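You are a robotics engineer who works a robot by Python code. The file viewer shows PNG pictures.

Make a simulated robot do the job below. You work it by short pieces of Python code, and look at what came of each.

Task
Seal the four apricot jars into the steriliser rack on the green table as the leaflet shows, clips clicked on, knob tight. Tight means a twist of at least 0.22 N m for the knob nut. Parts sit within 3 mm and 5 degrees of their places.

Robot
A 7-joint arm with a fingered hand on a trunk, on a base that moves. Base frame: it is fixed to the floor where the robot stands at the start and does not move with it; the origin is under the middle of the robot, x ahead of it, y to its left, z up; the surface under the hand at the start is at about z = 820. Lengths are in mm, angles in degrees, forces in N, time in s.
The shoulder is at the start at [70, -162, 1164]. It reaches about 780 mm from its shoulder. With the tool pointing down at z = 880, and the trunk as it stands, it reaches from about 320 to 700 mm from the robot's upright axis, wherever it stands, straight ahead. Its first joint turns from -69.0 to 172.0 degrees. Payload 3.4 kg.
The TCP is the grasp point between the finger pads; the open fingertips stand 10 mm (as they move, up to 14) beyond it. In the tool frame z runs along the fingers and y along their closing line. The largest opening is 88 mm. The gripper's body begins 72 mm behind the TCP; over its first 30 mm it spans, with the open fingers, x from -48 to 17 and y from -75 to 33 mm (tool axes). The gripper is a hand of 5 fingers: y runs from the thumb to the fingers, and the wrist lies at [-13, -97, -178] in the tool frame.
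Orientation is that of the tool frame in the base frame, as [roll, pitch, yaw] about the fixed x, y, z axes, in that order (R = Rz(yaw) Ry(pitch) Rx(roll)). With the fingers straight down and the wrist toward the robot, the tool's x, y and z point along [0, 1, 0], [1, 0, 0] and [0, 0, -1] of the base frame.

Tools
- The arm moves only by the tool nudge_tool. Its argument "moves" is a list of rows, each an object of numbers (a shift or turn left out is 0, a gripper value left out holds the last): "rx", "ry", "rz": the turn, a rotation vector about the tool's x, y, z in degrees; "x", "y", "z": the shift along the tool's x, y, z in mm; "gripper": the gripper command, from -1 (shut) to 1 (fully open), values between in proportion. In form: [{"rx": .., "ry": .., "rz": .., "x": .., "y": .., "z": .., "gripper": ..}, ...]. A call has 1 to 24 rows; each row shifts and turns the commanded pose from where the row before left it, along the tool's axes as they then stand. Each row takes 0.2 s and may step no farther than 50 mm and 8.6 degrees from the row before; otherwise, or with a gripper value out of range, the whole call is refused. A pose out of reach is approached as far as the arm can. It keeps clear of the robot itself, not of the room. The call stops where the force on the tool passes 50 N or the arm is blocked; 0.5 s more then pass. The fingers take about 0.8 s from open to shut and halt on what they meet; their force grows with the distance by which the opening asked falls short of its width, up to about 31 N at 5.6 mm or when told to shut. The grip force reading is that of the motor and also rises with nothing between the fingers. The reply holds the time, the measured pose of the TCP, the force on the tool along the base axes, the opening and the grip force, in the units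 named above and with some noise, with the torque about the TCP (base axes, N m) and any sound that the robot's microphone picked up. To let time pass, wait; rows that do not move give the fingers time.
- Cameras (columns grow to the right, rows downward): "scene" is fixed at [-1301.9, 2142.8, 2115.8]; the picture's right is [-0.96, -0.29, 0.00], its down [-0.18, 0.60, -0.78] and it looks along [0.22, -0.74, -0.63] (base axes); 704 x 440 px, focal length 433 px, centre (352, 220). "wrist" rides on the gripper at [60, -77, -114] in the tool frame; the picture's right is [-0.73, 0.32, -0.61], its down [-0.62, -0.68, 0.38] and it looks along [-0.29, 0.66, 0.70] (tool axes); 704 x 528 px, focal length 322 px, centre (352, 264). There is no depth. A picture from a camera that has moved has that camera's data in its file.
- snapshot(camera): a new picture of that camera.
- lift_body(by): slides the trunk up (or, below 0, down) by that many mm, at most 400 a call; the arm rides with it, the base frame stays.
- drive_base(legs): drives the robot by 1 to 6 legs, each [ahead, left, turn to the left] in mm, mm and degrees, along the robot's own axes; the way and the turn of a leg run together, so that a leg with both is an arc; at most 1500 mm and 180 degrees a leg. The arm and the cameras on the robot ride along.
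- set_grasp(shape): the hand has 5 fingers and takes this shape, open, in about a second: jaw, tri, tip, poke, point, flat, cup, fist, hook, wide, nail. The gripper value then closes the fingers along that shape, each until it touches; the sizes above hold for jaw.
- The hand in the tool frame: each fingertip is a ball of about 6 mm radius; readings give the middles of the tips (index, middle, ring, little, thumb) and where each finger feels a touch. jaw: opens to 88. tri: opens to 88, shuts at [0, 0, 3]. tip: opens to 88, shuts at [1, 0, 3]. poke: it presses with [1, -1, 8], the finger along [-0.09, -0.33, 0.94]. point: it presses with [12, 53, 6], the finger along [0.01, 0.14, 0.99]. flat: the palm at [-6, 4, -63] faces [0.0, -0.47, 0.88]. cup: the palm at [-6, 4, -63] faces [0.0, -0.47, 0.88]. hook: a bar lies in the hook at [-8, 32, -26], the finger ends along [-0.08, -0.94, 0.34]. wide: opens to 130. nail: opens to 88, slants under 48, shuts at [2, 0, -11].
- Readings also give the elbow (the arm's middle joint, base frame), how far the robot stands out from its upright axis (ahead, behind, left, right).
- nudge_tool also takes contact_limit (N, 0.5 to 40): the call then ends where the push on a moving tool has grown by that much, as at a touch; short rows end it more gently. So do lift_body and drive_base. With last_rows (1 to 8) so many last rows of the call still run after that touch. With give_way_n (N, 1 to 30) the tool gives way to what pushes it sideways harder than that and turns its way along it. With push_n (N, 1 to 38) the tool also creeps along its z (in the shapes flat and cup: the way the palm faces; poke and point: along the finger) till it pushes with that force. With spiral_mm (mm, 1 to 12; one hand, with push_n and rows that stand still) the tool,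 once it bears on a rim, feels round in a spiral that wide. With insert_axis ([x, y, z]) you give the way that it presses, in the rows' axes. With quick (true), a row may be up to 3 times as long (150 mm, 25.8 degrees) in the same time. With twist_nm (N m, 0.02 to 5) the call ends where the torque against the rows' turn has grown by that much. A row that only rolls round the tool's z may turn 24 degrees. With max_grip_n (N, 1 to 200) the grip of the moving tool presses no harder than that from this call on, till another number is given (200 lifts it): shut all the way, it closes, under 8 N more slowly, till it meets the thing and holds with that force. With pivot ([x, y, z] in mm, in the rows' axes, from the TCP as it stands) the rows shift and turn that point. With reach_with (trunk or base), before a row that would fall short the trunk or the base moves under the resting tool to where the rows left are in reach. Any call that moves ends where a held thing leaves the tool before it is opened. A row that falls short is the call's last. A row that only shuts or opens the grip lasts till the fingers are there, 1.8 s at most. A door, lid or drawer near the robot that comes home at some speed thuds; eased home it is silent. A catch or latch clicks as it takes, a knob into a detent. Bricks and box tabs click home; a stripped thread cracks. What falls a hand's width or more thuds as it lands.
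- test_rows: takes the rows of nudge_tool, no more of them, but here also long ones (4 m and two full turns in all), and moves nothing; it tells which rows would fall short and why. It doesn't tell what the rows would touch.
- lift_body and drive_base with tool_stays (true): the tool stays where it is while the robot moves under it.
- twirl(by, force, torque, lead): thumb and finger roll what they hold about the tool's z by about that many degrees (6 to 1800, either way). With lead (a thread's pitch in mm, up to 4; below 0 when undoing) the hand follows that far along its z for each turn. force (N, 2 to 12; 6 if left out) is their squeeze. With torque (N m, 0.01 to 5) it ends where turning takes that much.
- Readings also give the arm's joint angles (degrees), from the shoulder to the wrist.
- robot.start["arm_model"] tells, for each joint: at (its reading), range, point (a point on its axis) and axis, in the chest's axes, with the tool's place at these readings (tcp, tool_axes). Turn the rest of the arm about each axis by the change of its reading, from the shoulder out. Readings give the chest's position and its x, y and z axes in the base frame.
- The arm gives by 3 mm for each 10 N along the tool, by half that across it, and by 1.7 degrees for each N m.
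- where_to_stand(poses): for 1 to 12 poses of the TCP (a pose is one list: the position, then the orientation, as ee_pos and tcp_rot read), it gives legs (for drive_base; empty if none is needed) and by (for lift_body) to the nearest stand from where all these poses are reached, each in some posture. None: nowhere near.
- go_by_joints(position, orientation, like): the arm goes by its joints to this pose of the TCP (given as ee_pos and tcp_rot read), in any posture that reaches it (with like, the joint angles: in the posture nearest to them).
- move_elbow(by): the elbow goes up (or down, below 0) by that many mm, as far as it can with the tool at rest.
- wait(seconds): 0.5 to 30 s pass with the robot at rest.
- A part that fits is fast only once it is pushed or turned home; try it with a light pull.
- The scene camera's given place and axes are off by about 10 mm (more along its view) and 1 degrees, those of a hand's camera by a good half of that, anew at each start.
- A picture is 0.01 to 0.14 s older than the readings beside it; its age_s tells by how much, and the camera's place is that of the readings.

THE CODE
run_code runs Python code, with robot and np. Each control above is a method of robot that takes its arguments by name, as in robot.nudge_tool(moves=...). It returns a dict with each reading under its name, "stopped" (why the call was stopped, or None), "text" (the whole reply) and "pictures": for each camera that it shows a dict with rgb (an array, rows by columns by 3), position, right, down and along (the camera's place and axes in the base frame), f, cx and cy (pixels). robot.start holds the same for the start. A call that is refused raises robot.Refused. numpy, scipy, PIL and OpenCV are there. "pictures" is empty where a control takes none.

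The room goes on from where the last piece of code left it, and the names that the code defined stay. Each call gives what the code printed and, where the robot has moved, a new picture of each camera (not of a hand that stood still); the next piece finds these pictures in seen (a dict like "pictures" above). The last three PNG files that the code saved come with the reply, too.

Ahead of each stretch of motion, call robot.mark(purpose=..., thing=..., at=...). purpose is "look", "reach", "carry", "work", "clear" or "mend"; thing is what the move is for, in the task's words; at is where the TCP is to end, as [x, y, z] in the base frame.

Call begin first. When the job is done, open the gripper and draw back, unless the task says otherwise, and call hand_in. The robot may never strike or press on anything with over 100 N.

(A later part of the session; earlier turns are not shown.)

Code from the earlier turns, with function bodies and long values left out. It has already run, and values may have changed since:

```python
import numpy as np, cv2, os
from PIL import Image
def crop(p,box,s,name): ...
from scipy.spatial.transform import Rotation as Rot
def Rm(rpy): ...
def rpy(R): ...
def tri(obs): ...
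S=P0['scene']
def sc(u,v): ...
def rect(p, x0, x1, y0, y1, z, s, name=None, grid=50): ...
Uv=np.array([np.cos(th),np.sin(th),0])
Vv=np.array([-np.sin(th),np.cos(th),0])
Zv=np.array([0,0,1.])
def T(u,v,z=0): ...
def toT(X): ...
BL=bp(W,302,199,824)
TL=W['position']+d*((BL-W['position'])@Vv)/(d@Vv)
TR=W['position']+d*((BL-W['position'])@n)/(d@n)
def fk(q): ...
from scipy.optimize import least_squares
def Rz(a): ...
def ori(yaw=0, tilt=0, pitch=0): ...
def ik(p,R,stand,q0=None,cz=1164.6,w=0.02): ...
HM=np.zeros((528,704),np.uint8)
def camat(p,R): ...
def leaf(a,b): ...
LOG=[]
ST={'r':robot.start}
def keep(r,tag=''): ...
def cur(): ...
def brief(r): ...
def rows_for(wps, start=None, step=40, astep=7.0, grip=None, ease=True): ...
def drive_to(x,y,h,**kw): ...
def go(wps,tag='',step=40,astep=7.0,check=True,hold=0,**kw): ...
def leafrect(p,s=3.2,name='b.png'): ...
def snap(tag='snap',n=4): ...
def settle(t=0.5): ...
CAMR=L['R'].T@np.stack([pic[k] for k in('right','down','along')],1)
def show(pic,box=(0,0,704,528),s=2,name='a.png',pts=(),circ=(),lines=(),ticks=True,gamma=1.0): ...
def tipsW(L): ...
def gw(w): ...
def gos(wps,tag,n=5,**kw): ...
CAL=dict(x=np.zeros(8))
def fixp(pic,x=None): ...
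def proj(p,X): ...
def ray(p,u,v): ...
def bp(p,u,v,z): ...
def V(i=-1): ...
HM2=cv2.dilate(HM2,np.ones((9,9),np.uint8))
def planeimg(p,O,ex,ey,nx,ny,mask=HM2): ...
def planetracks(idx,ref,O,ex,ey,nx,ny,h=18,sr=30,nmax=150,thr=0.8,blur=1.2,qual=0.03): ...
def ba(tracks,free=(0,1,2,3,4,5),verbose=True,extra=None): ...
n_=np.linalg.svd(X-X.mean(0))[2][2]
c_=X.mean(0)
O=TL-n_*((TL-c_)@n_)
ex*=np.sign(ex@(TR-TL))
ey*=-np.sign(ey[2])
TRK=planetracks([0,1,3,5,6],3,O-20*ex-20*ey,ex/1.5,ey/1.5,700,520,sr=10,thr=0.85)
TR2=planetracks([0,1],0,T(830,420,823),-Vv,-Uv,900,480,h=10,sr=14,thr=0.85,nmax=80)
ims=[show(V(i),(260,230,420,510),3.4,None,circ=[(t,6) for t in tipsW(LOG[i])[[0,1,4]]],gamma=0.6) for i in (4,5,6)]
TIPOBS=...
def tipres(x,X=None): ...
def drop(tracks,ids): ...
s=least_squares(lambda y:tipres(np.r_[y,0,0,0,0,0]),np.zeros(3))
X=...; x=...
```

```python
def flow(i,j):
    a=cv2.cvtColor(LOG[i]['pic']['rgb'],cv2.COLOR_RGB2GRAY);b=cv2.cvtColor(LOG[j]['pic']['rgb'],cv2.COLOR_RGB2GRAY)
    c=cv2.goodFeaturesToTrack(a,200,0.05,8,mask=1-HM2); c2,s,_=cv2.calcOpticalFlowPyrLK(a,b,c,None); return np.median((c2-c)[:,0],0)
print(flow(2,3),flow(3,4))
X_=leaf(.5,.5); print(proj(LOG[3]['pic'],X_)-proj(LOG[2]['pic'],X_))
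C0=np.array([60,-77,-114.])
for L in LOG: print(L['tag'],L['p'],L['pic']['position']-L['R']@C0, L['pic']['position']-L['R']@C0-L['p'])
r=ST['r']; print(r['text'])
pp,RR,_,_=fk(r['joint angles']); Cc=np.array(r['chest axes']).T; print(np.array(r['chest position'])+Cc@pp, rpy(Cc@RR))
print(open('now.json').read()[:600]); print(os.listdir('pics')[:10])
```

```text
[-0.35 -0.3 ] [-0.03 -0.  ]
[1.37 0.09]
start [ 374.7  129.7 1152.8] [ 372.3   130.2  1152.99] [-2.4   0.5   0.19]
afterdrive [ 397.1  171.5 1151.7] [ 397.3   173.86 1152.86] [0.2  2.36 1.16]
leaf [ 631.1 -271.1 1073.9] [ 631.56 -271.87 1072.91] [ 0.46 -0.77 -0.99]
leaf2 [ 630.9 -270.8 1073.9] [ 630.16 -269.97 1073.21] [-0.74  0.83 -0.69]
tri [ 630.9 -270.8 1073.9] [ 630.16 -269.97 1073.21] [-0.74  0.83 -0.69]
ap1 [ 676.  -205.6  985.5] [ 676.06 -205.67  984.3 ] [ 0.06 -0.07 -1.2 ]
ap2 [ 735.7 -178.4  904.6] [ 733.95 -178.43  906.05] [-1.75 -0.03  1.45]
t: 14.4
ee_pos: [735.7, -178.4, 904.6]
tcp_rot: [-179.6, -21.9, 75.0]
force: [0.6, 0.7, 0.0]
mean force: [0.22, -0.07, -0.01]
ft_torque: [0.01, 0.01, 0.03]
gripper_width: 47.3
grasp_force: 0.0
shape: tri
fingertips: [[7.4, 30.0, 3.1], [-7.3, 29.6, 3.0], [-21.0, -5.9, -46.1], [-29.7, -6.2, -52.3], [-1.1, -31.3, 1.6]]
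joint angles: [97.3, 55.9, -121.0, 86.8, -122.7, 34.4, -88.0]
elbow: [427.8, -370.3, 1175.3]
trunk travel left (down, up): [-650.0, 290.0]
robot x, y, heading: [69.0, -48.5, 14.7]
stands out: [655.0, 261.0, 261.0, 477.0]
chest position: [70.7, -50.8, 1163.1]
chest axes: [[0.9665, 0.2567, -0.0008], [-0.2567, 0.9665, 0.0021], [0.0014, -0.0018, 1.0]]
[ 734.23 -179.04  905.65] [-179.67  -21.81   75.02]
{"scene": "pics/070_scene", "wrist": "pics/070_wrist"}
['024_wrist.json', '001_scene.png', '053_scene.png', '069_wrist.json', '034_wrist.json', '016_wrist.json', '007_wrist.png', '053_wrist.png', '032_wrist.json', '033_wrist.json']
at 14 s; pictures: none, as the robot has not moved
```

```python
def cmat(pic):
    C=np.stack([pic['right'],pic['down'],pic['along']],1); U_,_,V_=np.linalg.svd(C); return U_@V_
CR0=Rot.from_matrix([L['R'].T@cmat(L['pic']) for L in LOG]).mean().as_matrix()
def fkw(r):
    pp,RR,_,_=fk(r['joint angles']); Cc=np.array(r['chest axes']).T; U_,_,V_=np.linalg.svd(Cc@RR); return np.array(r['chest position'])+Cc@pp,U_@V_
def fuse(r,pic=None):
    ps=[np.array(r['ee_pos'])];Rs=[Rm(r['tcp_rot'])]
    a,b=fkw(r); ps.append(a); Rs.append(b)
    if pic is not None:
        Rc=cmat(pic)@CR0.T; Rs.append(Rc); ps.append(pic['position']-Rc@C0)
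    return np.mean(ps,0),Rot.from_matrix(Rs).mean().as_matrix(),np.array(ps)
for L in LOG:
    Rc=cmat(L['pic'])@CR0.T; L['pe']=(L['p']+L['pic']['position']-Rc@C0)/2; L['Re']=Rot.from_matrix([Rc,L['R']]).mean().as_matrix(); L['d']=np.zeros(6)
LOG[6]['pe'],LOG[6]['Re'],_=fuse(ST['r'],LOG[6]['pic'])
def snap(tag='snap',n=4):
    ps=[robot.snapshot(camera='wrist')['pictures']['wrist'] for i in range(n)]
    pic=dict(ps[-1]); pic['rgb']=np.mean([p['rgb'].astype(float) for p in ps],0).round().astype(np.uint8)
    r0=ST['r']; pe,Re,al=fuse(r0,pic); ST['pose']=(pe,Re); ST['for']=r0
    LOG.append(dict(tag=tag,pic=pic,p=np.array(r0['ee_pos']),R=Rm(r0['tcp_rot']),pe=pe,Re=Re,d=np.zeros(6),al=al,tips=np.array(r0['fingertips']),w=r0['gripper_width'],r={k:v for k,v in r0.items() if k!='pictures'}))
    return V(-1)
def cur():
    if ST.get('for') is ST['r']: return ST['pose']
    return fuse(ST['r'])[:2]
def poseL(L,d=None):
    d=L['d'] if d is None else d
    return L['pe']+d[:3],Rot.from_rotvec(d[3:],degrees=True).as_matrix()@L['Re']
def camat(p,R,x=None,rgb=None):
    x=CAL['x'] if x is None else x
    C=R@CR0; C2=C@Rot.from_rotvec(x[3:6],degrees=True).as_matrix()
    return dict(rgb=rgb,position=p+R@C0+C@x[:3],right=C2[:,0],down=C2[:,1],along=C2[:,2],f=321.6*(1+x[6]/100),k1=x[7]/100,cx=351.5,cy=263.5)
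def V(i=-1,x=None,d=None): L=LOG[i]; return camat(*poseL(L,d),x,L['pic']['rgb'])
def VT(i=-1): return camat(np.zeros(3),np.eye(3),None,LOG[i]['pic']['rgb'])
def tipsW(L): p,R=poseL(L); return p+L['tips']@R.T
def tipres(x): c=camat(np.zeros(3),np.eye(3),x); return np.concatenate([(proj(c,LOG[i]['tips'][k])-[u,v])*(0.12 if k<4 else 0.05) for i,k,u,v in TIPOBS])
def ba(tracks,free=(0,1,2,3,4,5),apply=False,tips=True,sig=0.2,extra=None):
    ids=sorted({i for t in tracks for i in t}); K={i:np.array([k for k,t in enumerate(tracks) if i in t]) for i in ids}; UV={i:np.array([t[i] for t in tracks if i in t]) for i in ids}
    nf=len(free)
    def solve(x,D):
        A=np.zeros((len(tracks),3,3)); b=np.zeros((len(tracks),3)); P={i:V(i,x,D[k]) for k,i in enumerate(ids)}
        wt={i:np.ones(len(K[i])) for i in ids}; M0={}
        for i in ids:
            d=ray(P[i],UV[i][:,0],UV[i][:,1]); M0[i]=(np.eye(3)-d[:,:,None]*d[:,None,:])
        for it in range(2):
            A[:]=0;b[:]=0
            for i in ids:
                M=M0[i]*wt[i][:,None,None]; A[K[i]]+=M; b[K[i]]+=M@P[i]['position']
            X=np.linalg.solve(A+1e-12*np.eye(3),b[...,None])[...,0]
            wt={i:(300/np.linalg.norm(X[K[i]]-P[i]['position'],axis=1))**2 for i in ids}
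        return X,{i:proj(P[i],X[K[i]])-UV[i] for i in ids}
    def full(y): x=CAL['x'].copy(); x[list(free)]=y[:nf]; return x,y[nf:].reshape(-1,6)
    def rob(e): return e/np.sqrt(np.sqrt(1+(e/1.5)**2))
    def res(y):
        x,D=full(y); X,E=solve(x,D)
        return np.concatenate([rob(E[i].ravel()/sig) for i in ids]+[x/np.array([8,8,15,1,1,1,1,3]),(D/np.array([.7,.7,.7,.07,.07,.07])).ravel()]+([tipres(x)/0.3] if tips else [])+([extra(x,X)] if extra else []))
    y0=np.r_[CAL['x'][list(free)],np.concatenate([LOG[i]['d'] for i in ids])]
    s=least_squares(res,y0,x_scale=np.r_[np.array([5,5,5,.5,.5,.5,1,1])[list(free)],np.tile([1,1,1,.1,.1,.1],len(ids))],max_nfev=25)
    x,D=full(s.x); X,E=solve(x,D)
    sd=np.sqrt(np.diag(np.linalg.inv(s.jac.T@s.jac)))[:nf]
    print('x',np.round(x,2).tolist(),'sd',np.round(sd,2).tolist(),'cost',round(s.cost,1),{i:(len(E[i]),round(float(np.median(np.linalg.norm(E[i],axis=1))),2)) for i in ids})
    if apply:
        CAL['x']=x
        for k,i in enumerate(ids): LOG[i]['d']=D[k]
    return x,X,D
CAL['x']=np.zeros(8)
for fr in [(0,1,2,3,4,5),(0,1,2,3,4,5,7),(0,1,2,3,4,5,6,7)]:
    ba(TRK+TR2,fr,tips=False); x,X,D=ba(TRK+TR2,fr); print(np.median(X[len(TRK):,2][X[len(TRK):,2]<845]))
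print(D)
```

```text
x [2.16, -5.12, 9.58, 0.01, 0.28, -0.26, 0.0, 0.0] sd [4.48, 3.18, 3.74, 0.23, 0.14, 0.26] cost 30.5 {0: (132, 0.02), 1: (64, 0.04), 3: (139, 0.02), 5: (80, 0.03), 6: (40, 0.04)}
x [-0.32, -3.86, 12.49, 0.07, 0.23, -0.43, 0.0, 0.0] sd [0.55, 0.62, 1.79, 0.14, 0.09, 0.18] cost 32.2 {0: (132, 0.03), 1: (64, 0.04), 3: (139, 0.03), 5: (80, 0.03), 6: (40, 0.04)}
830.0841870456954
x [1.48, -5.11, 9.96, 0.02, 0.29, -0.3, 0.0, -0.05] sd [4.81, 3.18, 3.86, 0.23, 0.15, 0.28, 0.14] cost 30.4 {0: (132, 0.03), 1: (64, 0.04), 3: (139, 0.02), 5: (80, 0.03), 6: (40, 0.04)}
x [-0.35, -3.91, 12.54, 0.06, 0.24, -0.45, 0.0, -0.07] sd [0.55, 0.63, 1.79, 0.14, 0.09, 0.18, 0.13] cost 32.1 {0: (132, 0.03), 1: (64, 0.04), 3: (139, 0.02), 5: (80, 0.03), 6: (40, 0.04)}
831.4379690813157
x [1.55, -6.03, 8.51, -0.02, 0.36, -0.29, 0.35, 0.02] sd [4.8, 3.33, 4.16, 0.23, 0.17, 0.28, 0.39, 0.16] cost 30.0 {0: (132, 0.03), 1: (64, 0.04), 3: (139, 0.02), 5: (80, 0.03), 6: (40, 0.04)}
x [-0.42, -4.0, 12.08, 0.03, 0.26, -0.46, 0.22, -0.03] sd [0.57, 0.65, 1.94, 0.15, 0.1, 0.18, 0.37, 0.15] cost 31.9 {0: (132, 0.03), 1: (64, 0.04), 3: (139, 0.02), 5: (80, 0.03), 6: (40, 0.04)}
832.5003300132166
[[-0.01 -0.19 -0.35 -0.07  0.01  0.02]
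 [ 0.03  0.3   0.2   0.05 -0.01  0.01]
 [ 0.03  0.06 -0.16  0.04  0.   -0.02]
 [-0.36 -0.33 -0.18 -0.04  0.01  0.04]
 [ 0.32  0.16  0.48  0.04 -0.   -0.03]]
at 14 s; pictures: none, as the robot has not moved
```

```python
np.set_printoptions(precision=1)
x,X,D=ba(TRK+TR2,(0,1,2,3,4,5),apply=True)
from scipy.ndimage import map_coordinates, gaussian_filter
def circle(c,r,n=48,R=np.eye(3),a0=0,a1=360):
    a=np.radians(np.linspace(a0,a1,n)); return np.asarray(c,float)+(np.stack([np.cos(a),np.sin(a),0*a],1)*r)@R.T
def tile(ims,name='a.png',cols=None):
    cols=cols or len(ims); h=max(i.shape[0] for i in ims); w=max(i.shape[1] for i in ims); rws=-(-len(ims)//cols)
    o=np.zeros((h*rws,w*cols,3),np.uint8)
    for k,i in enumerate(ims): o[k//cols*h:k//cols*h+i.shape[0],k%cols*w:k%cols*w+i.shape[1]]=i
    Image.fromarray(o).save(name)
def around(pic,X,hw,s,name=None,**kw):
    u,v=proj(pic,X); return show(pic,(int(u-hw),int(v-hw),int(u-hw)+2*hw,int(v-hw)+2*hw),s,name,**kw)
top,e=tri([(V(4),238,341.5),(V(5),283.6,323),(V(6),324.6,333.7)]); print(top,toT(top),e)
print('matcorner',tri([(V(4),333.5,349),(V(5),386.5,309)]))
ims=[around(V(i),top-[0,0,12],hw,480/2/hw,lines=[circle(top,10),circle(top,7.5),circle(top-[0,0,30],10)],gamma=0.7) for i,hw in ((4,24),(5,30),(6,40))]
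tile(ims)
rt,e=tri([(V(0),253,216),(V(1),303,276)]); print(rt,e)
tile([show(V(0),(190,195,280,285),8,None),show(V(1),(230,250,320,340),8,None),show(V(1),(385,420,485,528),7,None),show(V(4),(110,440,210,528),7,None)],'b.png',2)
```

```text
x [-0.32, -3.86, 12.49, 0.07, 0.23, -0.43, 0.0, 0.0] sd [0.55, 0.62, 1.79, 0.14, 0.09, 0.18] cost 32.2 {0: (132, 0.03), 1: (64, 0.04), 3: (139, 0.03), 5: (80, 0.03), 6: (40, 0.04)}
[ 760.4 -176.3  857.2] [ 704.2 -336.7  857.2] [array([0. , 0.1]), array([ 0. , -0.2]), array([-0.1,  0.3])]
matcorner (array([ 843.1, -279.4,  829. ]), [array([-0.,  0.]), array([ 0., -0.])])
[530.4 196.  982.3] [array([ 0.8, -0.5]), array([-0.9,  0.4])]
at 14 s; pictures: a.png, b.png
```

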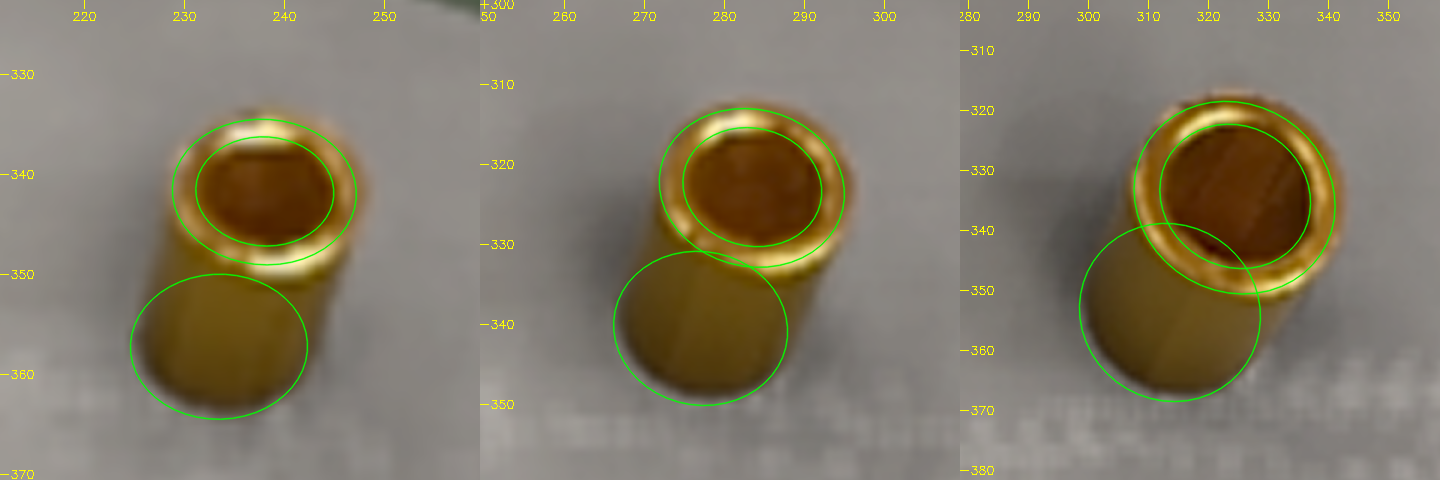

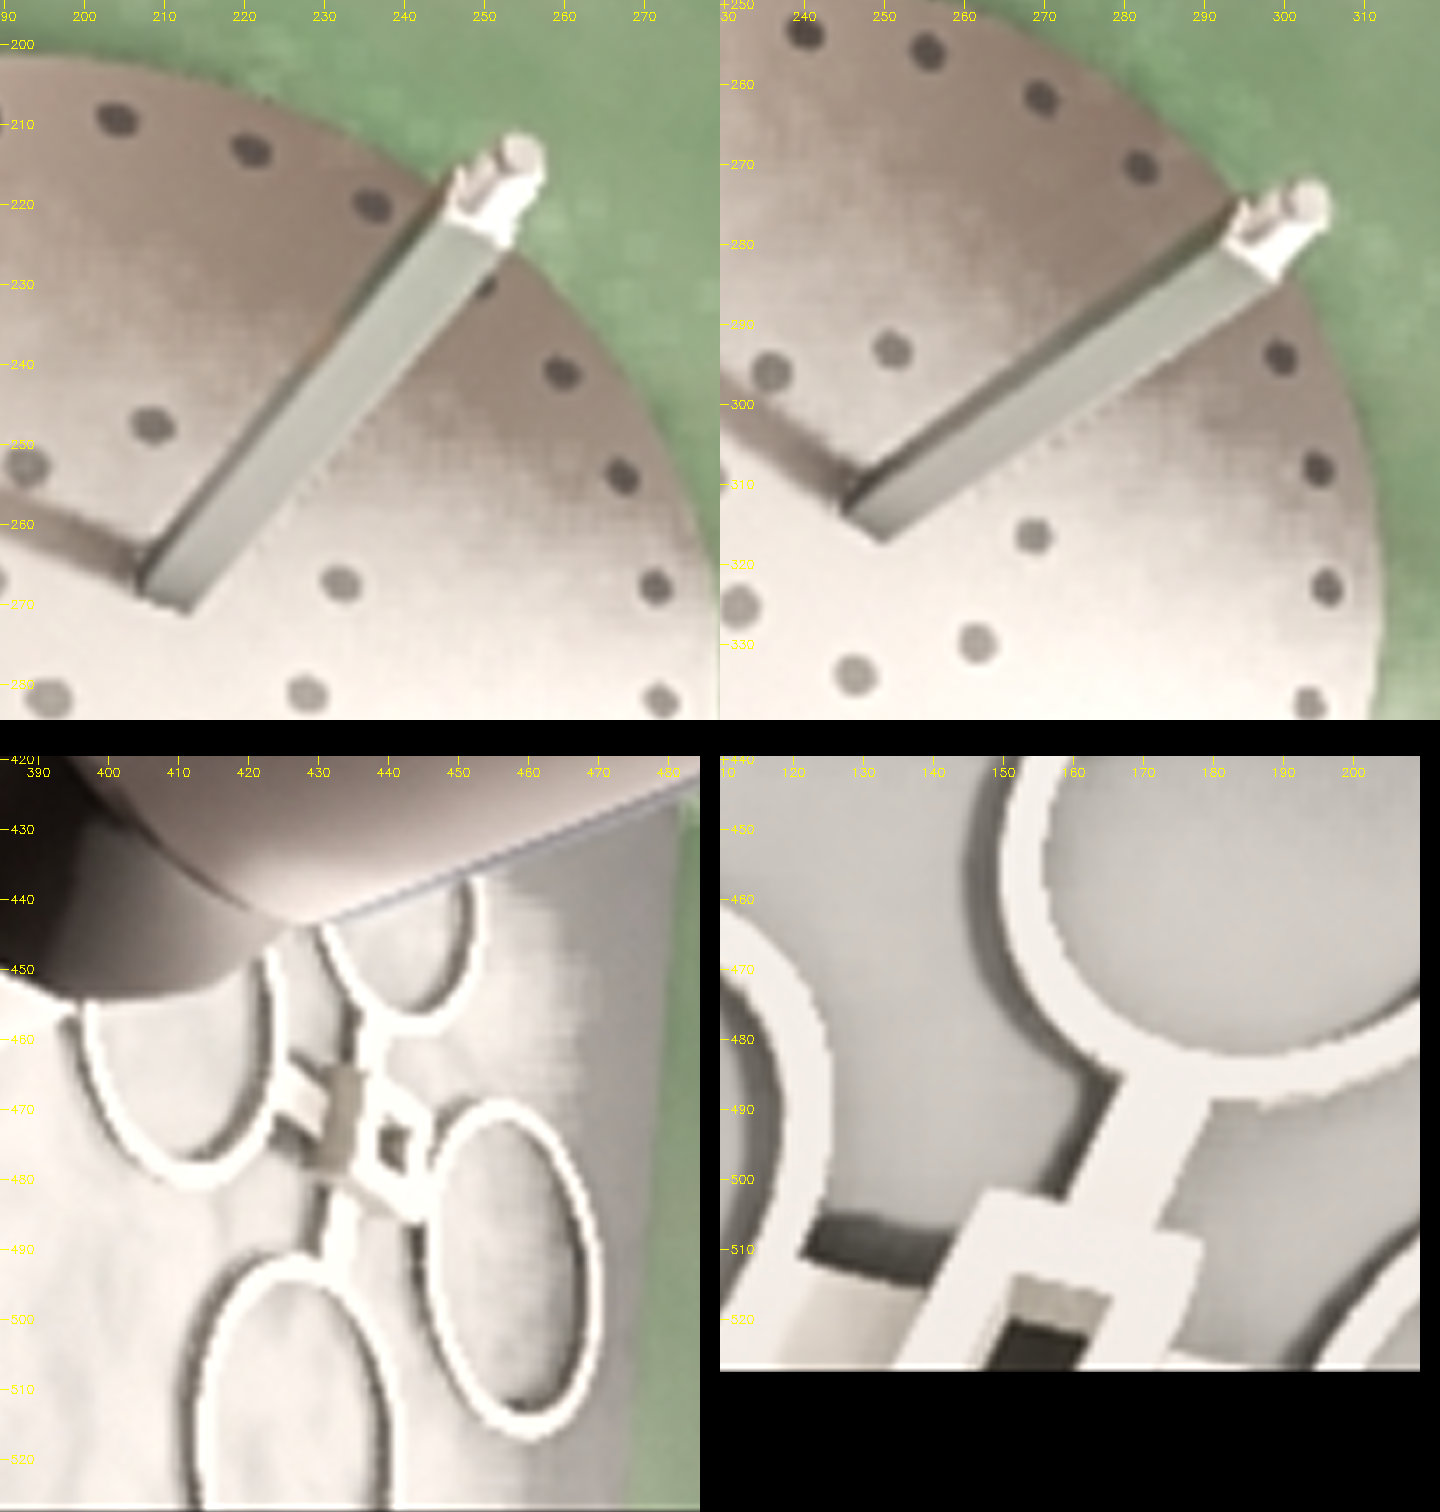

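```python
def brief(r):
    p=cur()[0]
    print('t',r['t'],'stop',r['stopped'],'| pos',p,'T',toT(p),'F',r['force'],'M',r['ft_torque'],'w',r['gripper_width'],'gf',r['grasp_force'],'q',np.round(r['joint angles']).astype(int).tolist())
    for k in r:
        if k not in robot.start and 'joints allow' not in k: print('   ',k,':',r[k])
def go(wps,tag='',step=40,astep=7.0,check=True,hold=0,n=4,start=None,**kw):
    rows=rows_for(wps,start=start,step=step,astep=astep)+[{'x':0.0}]*hold
    assert len(rows)<=24,len(rows)
    if check:
        t=robot.test_rows(moves=rows)
        if 'every row is in reach' not in t['text']: print('TEST:',t['text']); raise RuntimeError('rows fall short')
    r=robot.nudge_tool(moves=rows,**kw); ST['r']=r; snap(tag,n); brief(r)
    p,R=cur(); w=wps[-1]
    print('   log',len(LOG)-1,tag,'err',p-np.array(w[0]),'' if w[1] is None else Rot.from_matrix(R@w[1].T).as_rotvec(degrees=True),'spread',np.round(LOG[-1]['al']-p,1).tolist())
    return r
def raw(rows,tag='',n=4,**kw):
    r=robot.nudge_tool(moves=rows,**kw); ST['r']=r; snap(tag,n); brief(r); print('   log',len(LOG)-1,tag); return r
def grip(g,tag='grip',**kw):
    r=raw([{'gripper':float(g)}],tag,**kw); print('   tips',r['fingertips']); return r
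def mark(p,t,at): robot.mark(purpose=p,thing=t,at=[round(float(v),1) for v in at])
ST['pose']=poseL(LOG[6]); ST['for']=ST['r']
S1=np.array([760.6,-176.5,857.2]); Rg=ori(-15,22)
hx=np.cross(Rg[:,1],-Zv); print(hx,Rg[:,0])
pg=S1-0.8*hx+[0,0,-9]
mark('reach','short spacer sleeve',pg)
go([(pg+[0,0,25],Rg),(pg,Rg,None,14)],'at sleeve',step=25)
around(V(),S1,70,6,'a.png',lines=[circle(S1,10.2),circle(S1-[0,0,28],10.2)],circ=[(t,6) for t in tipsW(LOG[-1])[[0,1,4]]],gamma=0.7);
```

```text
[ 0.3  1.  -0. ] [0.2 0.9 0.4]
t 15.7 stop None | pos [ 761.  -176.4  846.7] T [ 704.8 -336.9  846.7] F [-0.8, -0.7, -0.3] M [0.0, 0.0, 0.01] w 47.0 gf 0.1 q [88, 48, -122, 73, -124, 25, -87]
   log 7 at sleeve err [ 0.6  0.9 -1.5] [-0.3 -0.2  0.1] spread [[0.9, 0.3, -0.2], [0.9, 0.9, 0.7], [-1.8, -1.2, -0.5]]
at 16 s; pictures: scene, wrist, a.png
```

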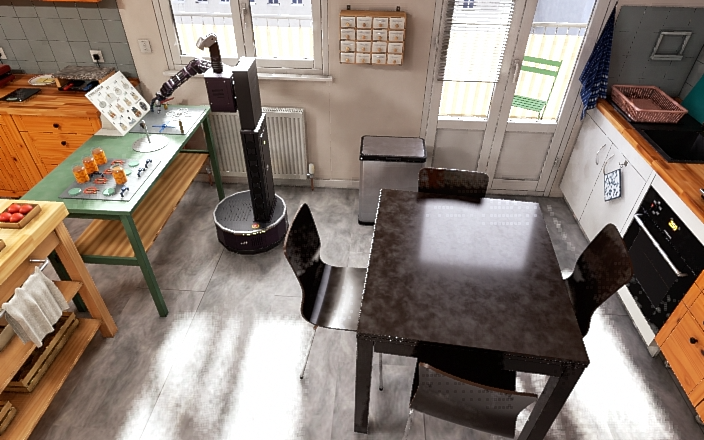

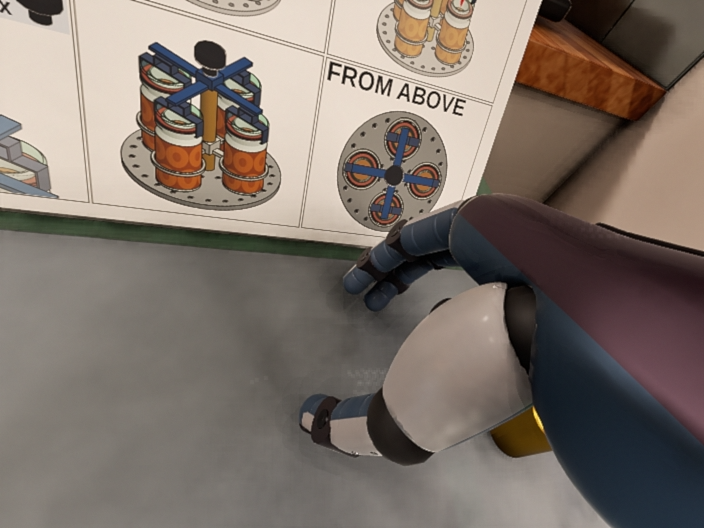

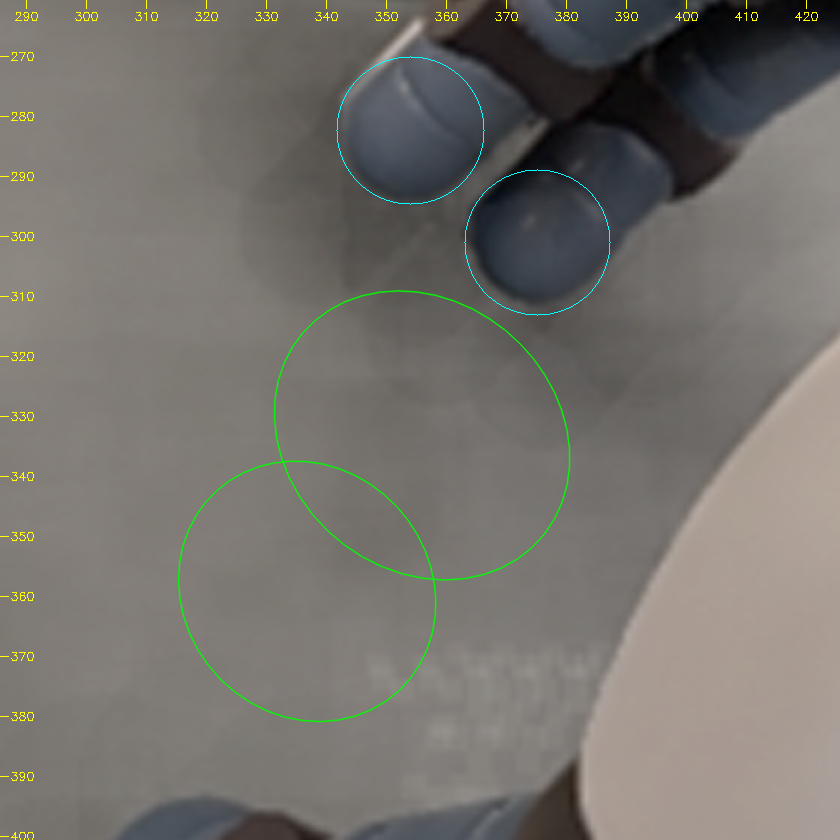

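```python
pic=V()
for z in (829,840,857): print(z,[toT(bp(pic,u,v,z)) for u,v in ((492,432),(515,457),(548,450),(537,415))])
sc_now=np.mean([robot.snapshot(camera='scene')['pictures']['scene']['rgb'].astype(float) for i in range(6)],0).astype(np.uint8)
tile([show(pic,(460,380,580,480),6,None,gamma=0.7),show(dict(rgb=sc_now),(125,80,215,155),8,None),show(S,(125,80,215,155),8,None),show(pic,(400,270,520,370),6,None,gamma=0.6)],'a.png',2)
print(ST['r']['text'])
```

```text
829 [array([ 668.5, -408.5,  829. ]), array([ 657.7, -416.4,  829. ]), array([ 658.7, -436.9,  829. ]), array([ 674. , -439.3,  829. ])]
840 [array([ 667.3, -399.3,  840. ]), array([ 657.3, -406.5,  840. ]), array([ 658.2, -425.5,  840. ]), array([ 672.3, -427.6,  840. ])]
857 [array([ 665.3, -385.1,  857. ]), array([ 656.7, -391.3,  857. ]), array([ 657.5, -407.7,  857. ]), array([ 669.7, -409.6,  857. ])]
t: 15.7
ee_pos: [761.9, -176.1, 846.5]
tcp_rot: [179.7, -21.8, 75.2]
force: [-0.8, -0.7, -0.3]
ft_torque: [0.0, 0.0, 0.01]
gripper_width: 47.0
grasp_force: 0.1
shape: tri
fingertips: [[7.4, 30.0, 3.1], [-7.3, 29.6, 3.0], [-21.0, -5.9, -46.1], [-29.7, -6.2, -52.3], [-1.1, -31.3, 1.6]]
joint angles: [88.4, 48.3, -122.0, 72.6, -123.6, 24.9, -86.7]
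elbow: [447.4, -335.7, 1143.9]
joints allow a turn about the tool's z of: [80.0, -70.0]
trunk travel left (down, up): [-650.0, 290.0]
robot x, y, heading: [69.0, -48.5, 14.7]
stands out: [680.0, 261.0, 261.0, 450.0]
chest position: [72.0, -49.3, 1163.1]
chest axes: [[0.9665, 0.2567, -0.001], [-0.2567, 0.9665, 0.0021], [0.0015, -0.0018, 1.0]]
at 16 s; pictures: a.png
```

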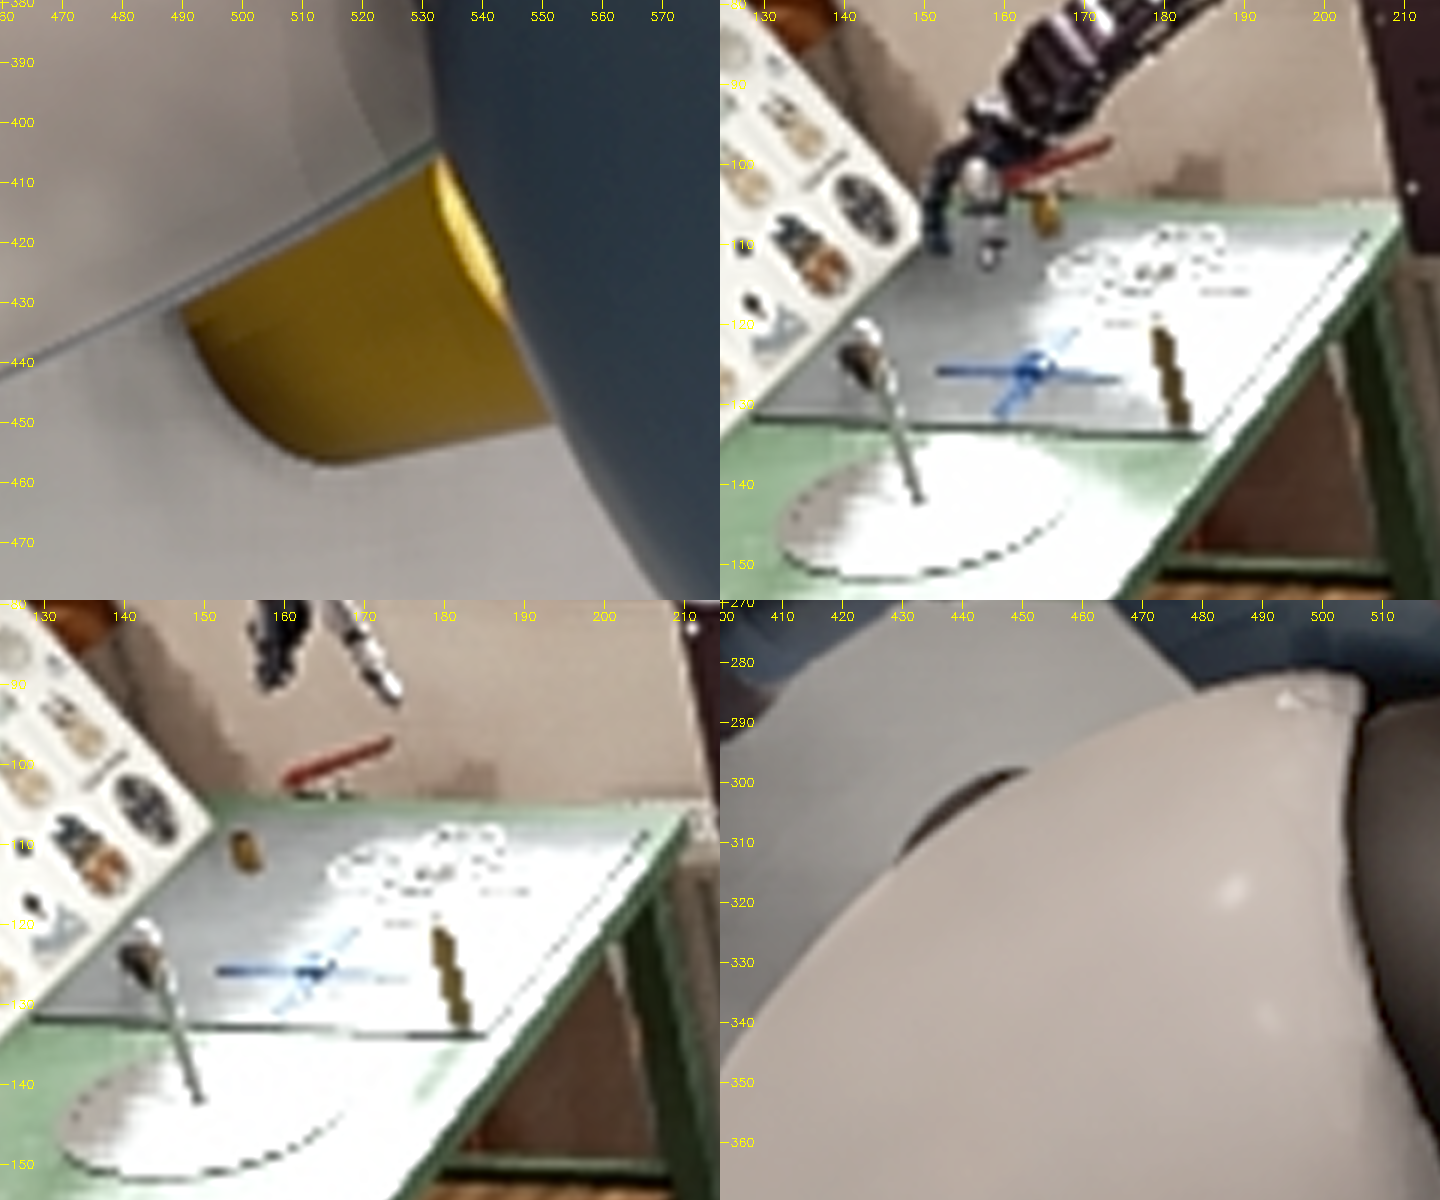

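```python
b=bp(V(),512,437,829); print(b,toT(b))
around(V(),b,50,6,'b.png',lines=[circle(b,10.2),circle(b+[0,0,28],10.2)],gamma=0.7)
Rg=ori(-20,22)
mark('mend','short spacer sleeve',b+[0,0,20])
p,R=cur()
go([(p+[-4,-8,38],R),(b+[0,0,62],Rg)],'over sleeve',step=30)
around(V(),b,70,6,'a.png',lines=[circle(b,10.2),circle(b+[0,0,28],10.2)],gamma=0.7);
```

```text
[ 740.5 -264.8  829. ] [ 665.6 -418.8  829. ]
t 17.3 stop None | pos [ 739.1 -266.1  892.3] T [ 664.  -419.8  892.3] F [-0.5, -0.7, 0.2] M [0.02, 0.0, -0.01] w 47.0 gf 0.0 q [96, 63, -123, 82, -118, 28, -95]
   log 8 over sleeve err [-1.4 -1.3  1.3] [ 0.3 -0.1 -0.3] spread [[0.2, 0.0, -0.0], [-0.2, -0.6, 1.2], [0.0, 0.6, -1.1]]
at 17 s; pictures: scene, wrist, b.png, a.png
```

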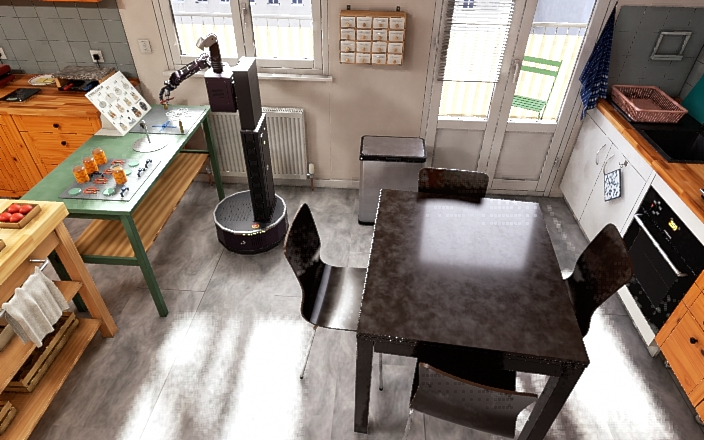

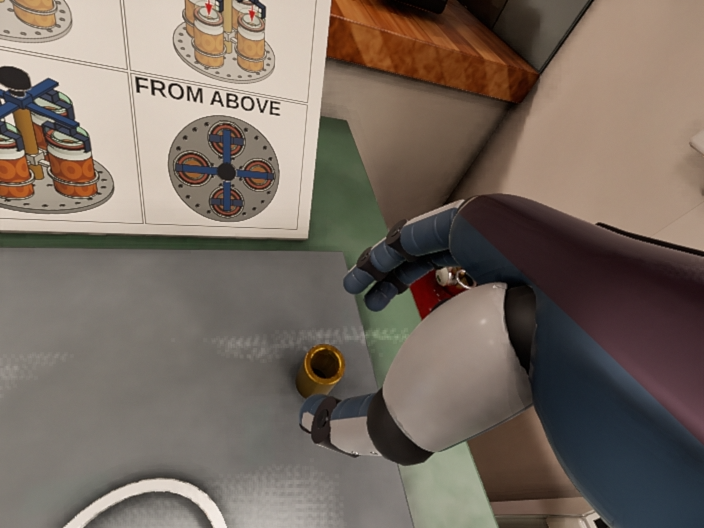

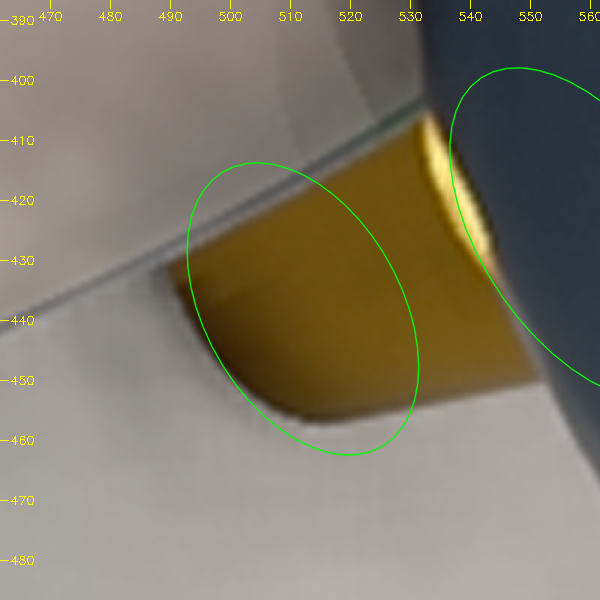

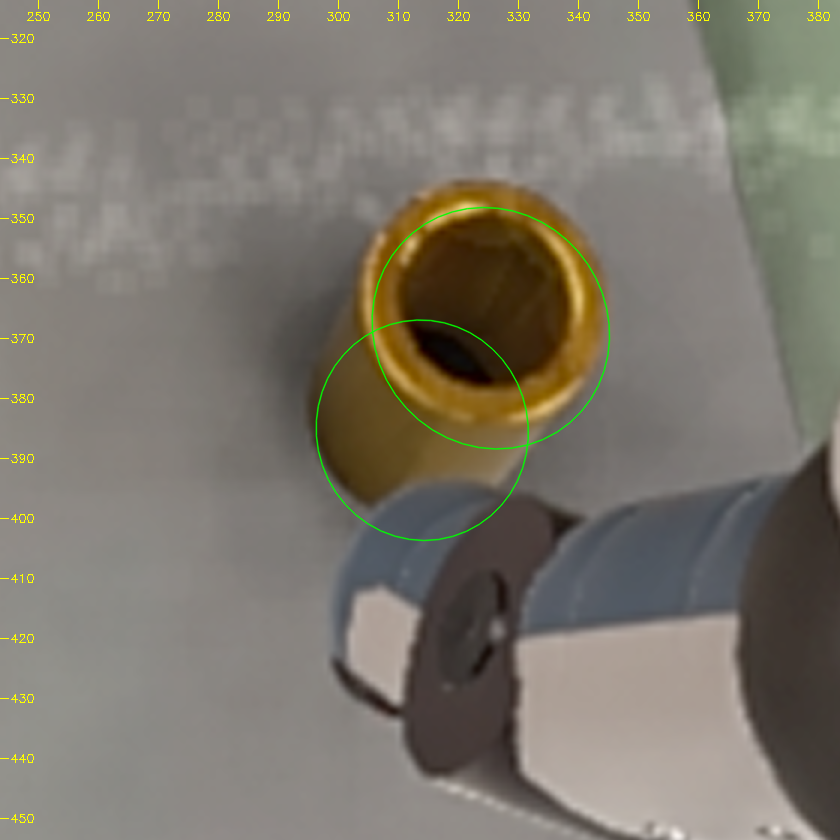

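```python
S1=bp(V(),324.5,364,857); print(S1)
hx=np.cross(Rg[:,1],-Zv); pg=S1-0.8*hx+[0,0,-9]
mark('reach','short spacer sleeve',pg)
go([(pg+[0,0,20],Rg),(pg,Rg,None,12)],'at sleeve',step=25)
around(V(),S1,70,6,'a.png',lines=[circle(S1,10.2),circle(S1-[0,0,28],10.2)],circ=[(t,6) for t in tipsW(LOG[-1])[[0,1,4]]],gamma=0.7);
```

```text
[ 742.2 -264.2  857. ]
t 18.4 stop None | pos [ 741.1 -264.2  847.7] T [ 666.3 -418.4  847.7] F [0.5, -0.3, 0.0] M [0.0, -0.02, -0.03] w 47.0 gf 0.1 q [89, 60, -122, 76, -122, 24, -91]
   log 9 at sleeve err [-0.9  0.7 -0.3] [-0.3  0.4  0.2] spread [[0.6, -0.7, -0.1], [-0.2, -0.8, 0.7], [-0.4, 1.5, -0.6]]
at 18 s; pictures: scene, wrist, a.png
```

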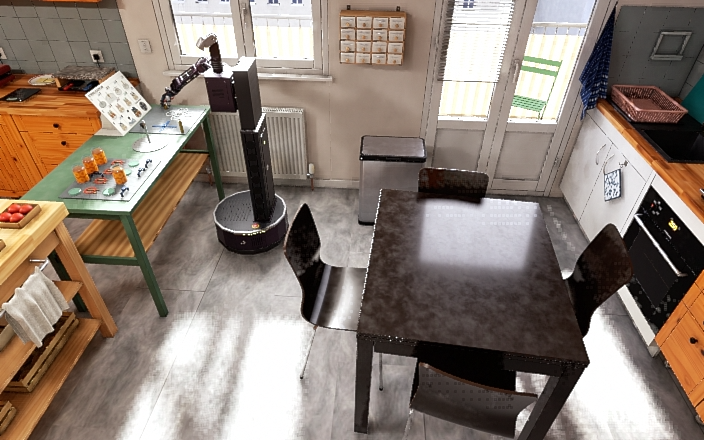

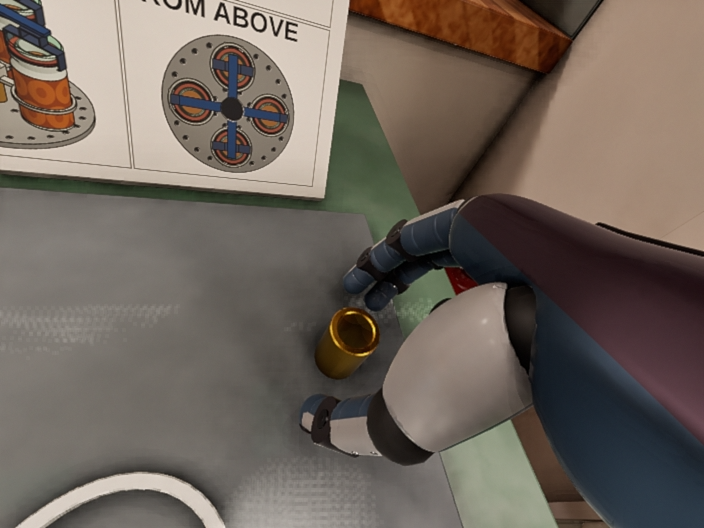

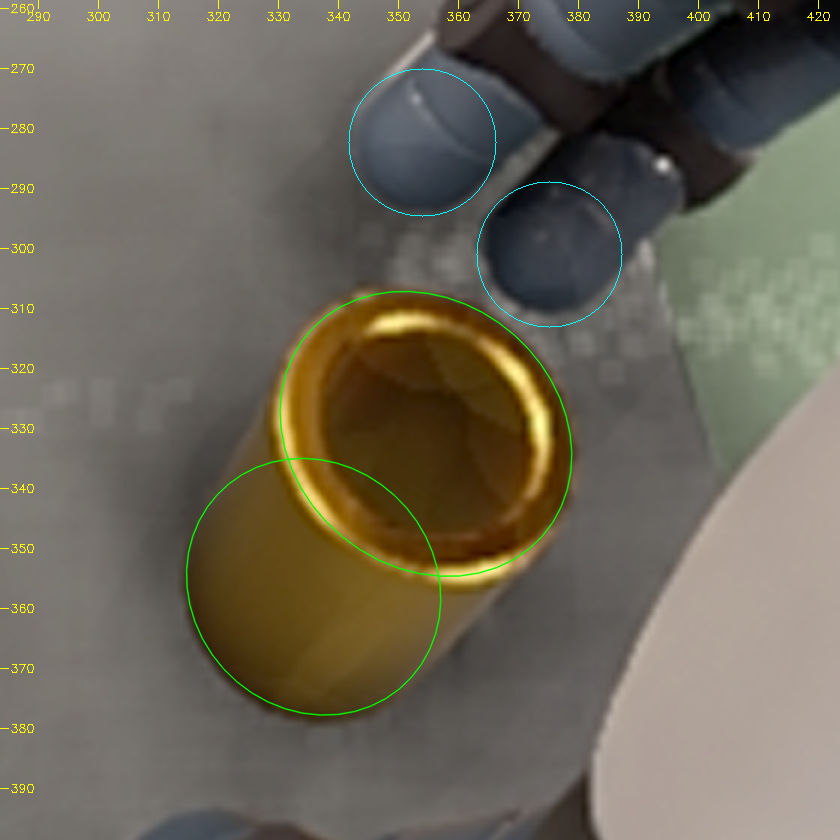

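```python
r=grip(-1,max_grip_n=10)
print(r['text'])
around(V(),S1,70,6,'a.png',lines=[circle(S1,10.2),circle(S1-[0,0,28],10.2)],circ=[(t,6) for t in tipsW(LOG[-1])[[0,1,4]]],gamma=0.7);
```

```text
t 20.5 stop None | pos [ 741.3 -264.1  848.2] T [ 666.6 -418.3  848.2] F [-0.8, -0.1, 0.2] M [-0.06, 0.0, 0.0] w 13.3 gf 10.4 q [89, 60, -122, 76, -122, 24, -91]
    mean force : [-0.03, -0.09, 0.05]
    touch : [[6.0, 5.7, 2.1], [-6.2, 8.9, 4.3], None, None, [-0.9, -11.5, 1.7]]
   log 10 grip
   tips [[7.5, 8.8, 2.8], [-7.5, 12.3, 2.8], [-22.1, -5.8, -49.9], [-29.5, -7.6, -55.2], [-0.3, -15.1, 2.2]]
t: 20.5
ee_pos: [741.6, -264.9, 847.7]
tcp_rot: [-179.7, -21.5, 70.2]
force: [-0.8, -0.1, 0.2]
mean force: [-0.03, -0.09, 0.05]
ft_torque: [-0.06, 0.0, 0.0]
gripper_width: 13.3
grasp_force: 10.4
shape: tri
fingertips: [[7.5, 8.8, 2.8], [-7.5, 12.3, 2.8], [-22.1, -5.8, -49.9], [-29.5, -7.6, -55.2], [-0.3, -15.1, 2.2]]
touch: [[6.0, 5.7, 2.1], [-6.2, 8.9, 4.3], -, -, [-0.9, -11.5, 1.7]]
joint angles: [89.0, 59.6, -121.9, 76.1, -122.3, 23.7, -91.1]
elbow: [411.4, -387.3, 1145.4]
joints allow a turn about the tool's z of: [80.0, -20.0]
trunk travel left (down, up): [-650.0, 290.0]
robot x, y, heading: [69.0, -48.5, 14.7]
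stands out: [627.0, 261.0, 261.0, 487.0]
chest position: [70.7, -51.3, 1163.7]
chest axes: [[0.9665, 0.2566, -0.0008], [-0.2566, 0.9665, 0.0023], [0.0013, -0.002, 1.0]]
at 21 s; pictures: scene, wrist, a.png
```

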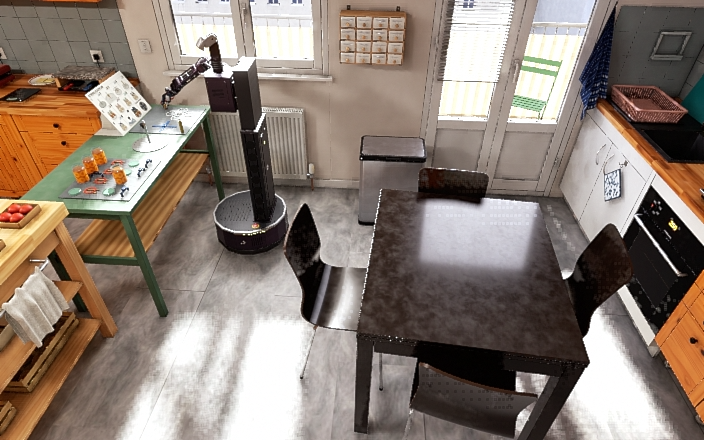

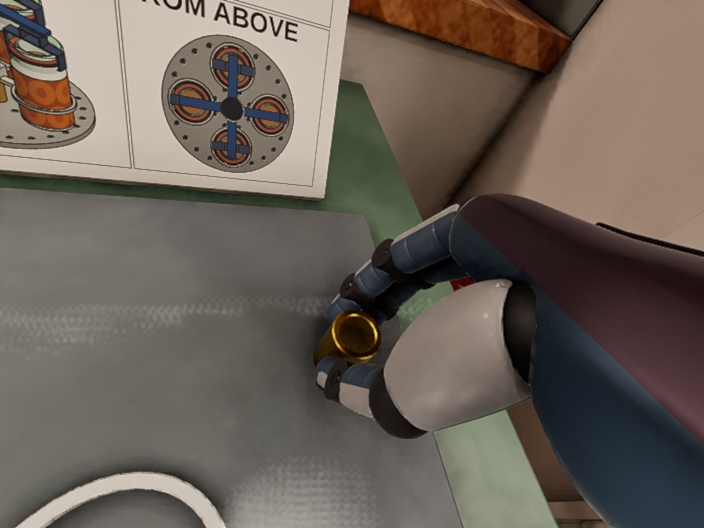

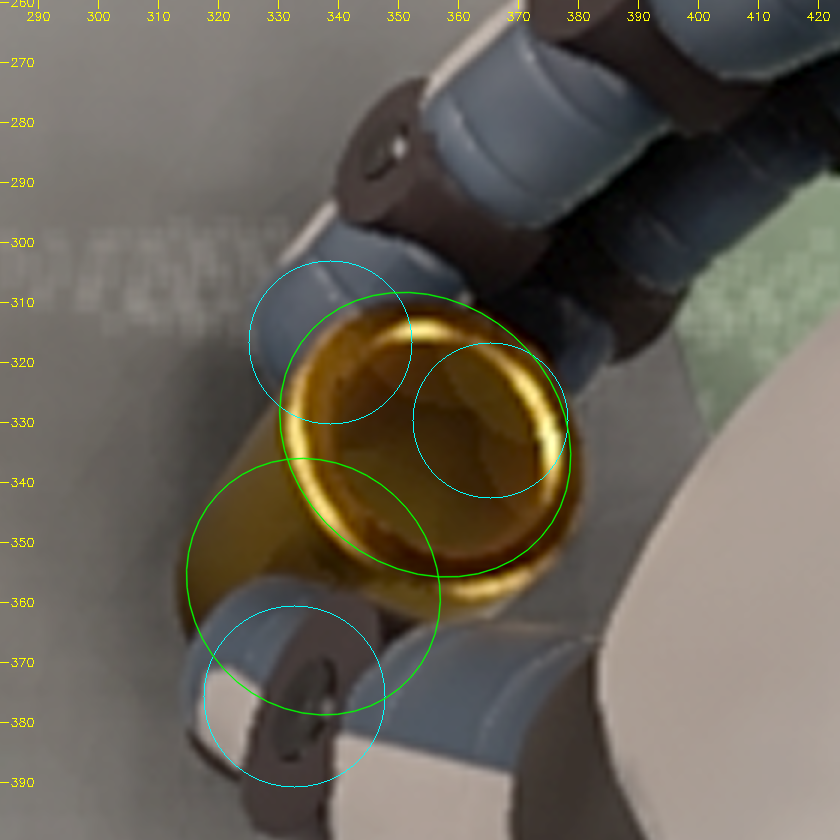

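```python
ROD=np.array([530.4,196,984.])
mark('carry','short spacer sleeve',[ROD[0],ROD[1],850])
p,R=cur()
go([(p+[0,0,45],R,None,25),(T(620,-300,960),ori(-5,22)),(T(560,-20,1035),ori(22,22))],'to rod',step=42)
Rr=ori(30,22)
Image.fromarray(V()['rgb']).save('b.png')
go([(ROD+T(0,-22,40),Rr)],'by rod',step=30)
tile([around(V(i),ROD,50,7,None,pts=[ROD],gamma=0.8) for i in (-2,-1)])
```

```text
t 23.9 stop None | pos [ 548.4  101.9 1034.7] T [ 557.4  -19.2 1034.7] F [0.8, -0.1, -0.4] M [0.01, -0.01, -0.01] w 11.6 gf 10.1 q [109, 34, -107, 114, -114, 51, -86]
    touch : [[4.9, 6.7, 3.8], [-5.7, 8.5, 3.9], None, None, [0.1, -11.8, 1.5]]
   log 11 to rod err [-2.7  0.2 -0.3] [-0.  0.  0.] spread [[1.1, -0.1, -0.4], [-0.4, 0.4, 0.7], [-0.8, -0.3, -0.2]]
t 25.2 stop None | pos [ 537.5  174.2 1024.4] T [ 562.5   53.7 1024.4] F [-0.5, -0.1, -0.3] M [-0.02, 0.02, 0.02] w 11.6 gf 10.4 q [106, 22, -107, 104, -112, 46, -91]
    touch : [[5.0, 5.9, 1.8], [-5.1, 7.7, 4.1], None, None, [0.2, -10.7, 1.7]]
   log 12 by rod err [ 2.4 -0.3  0.4] [ 0.   0.  -0.3] spread [[0.8, -0.1, 0.4], [-0.4, 0.3, -0.7], [-0.4, -0.2, 0.3]]
at 25 s; pictures: scene, wrist, b.png, a.png
```

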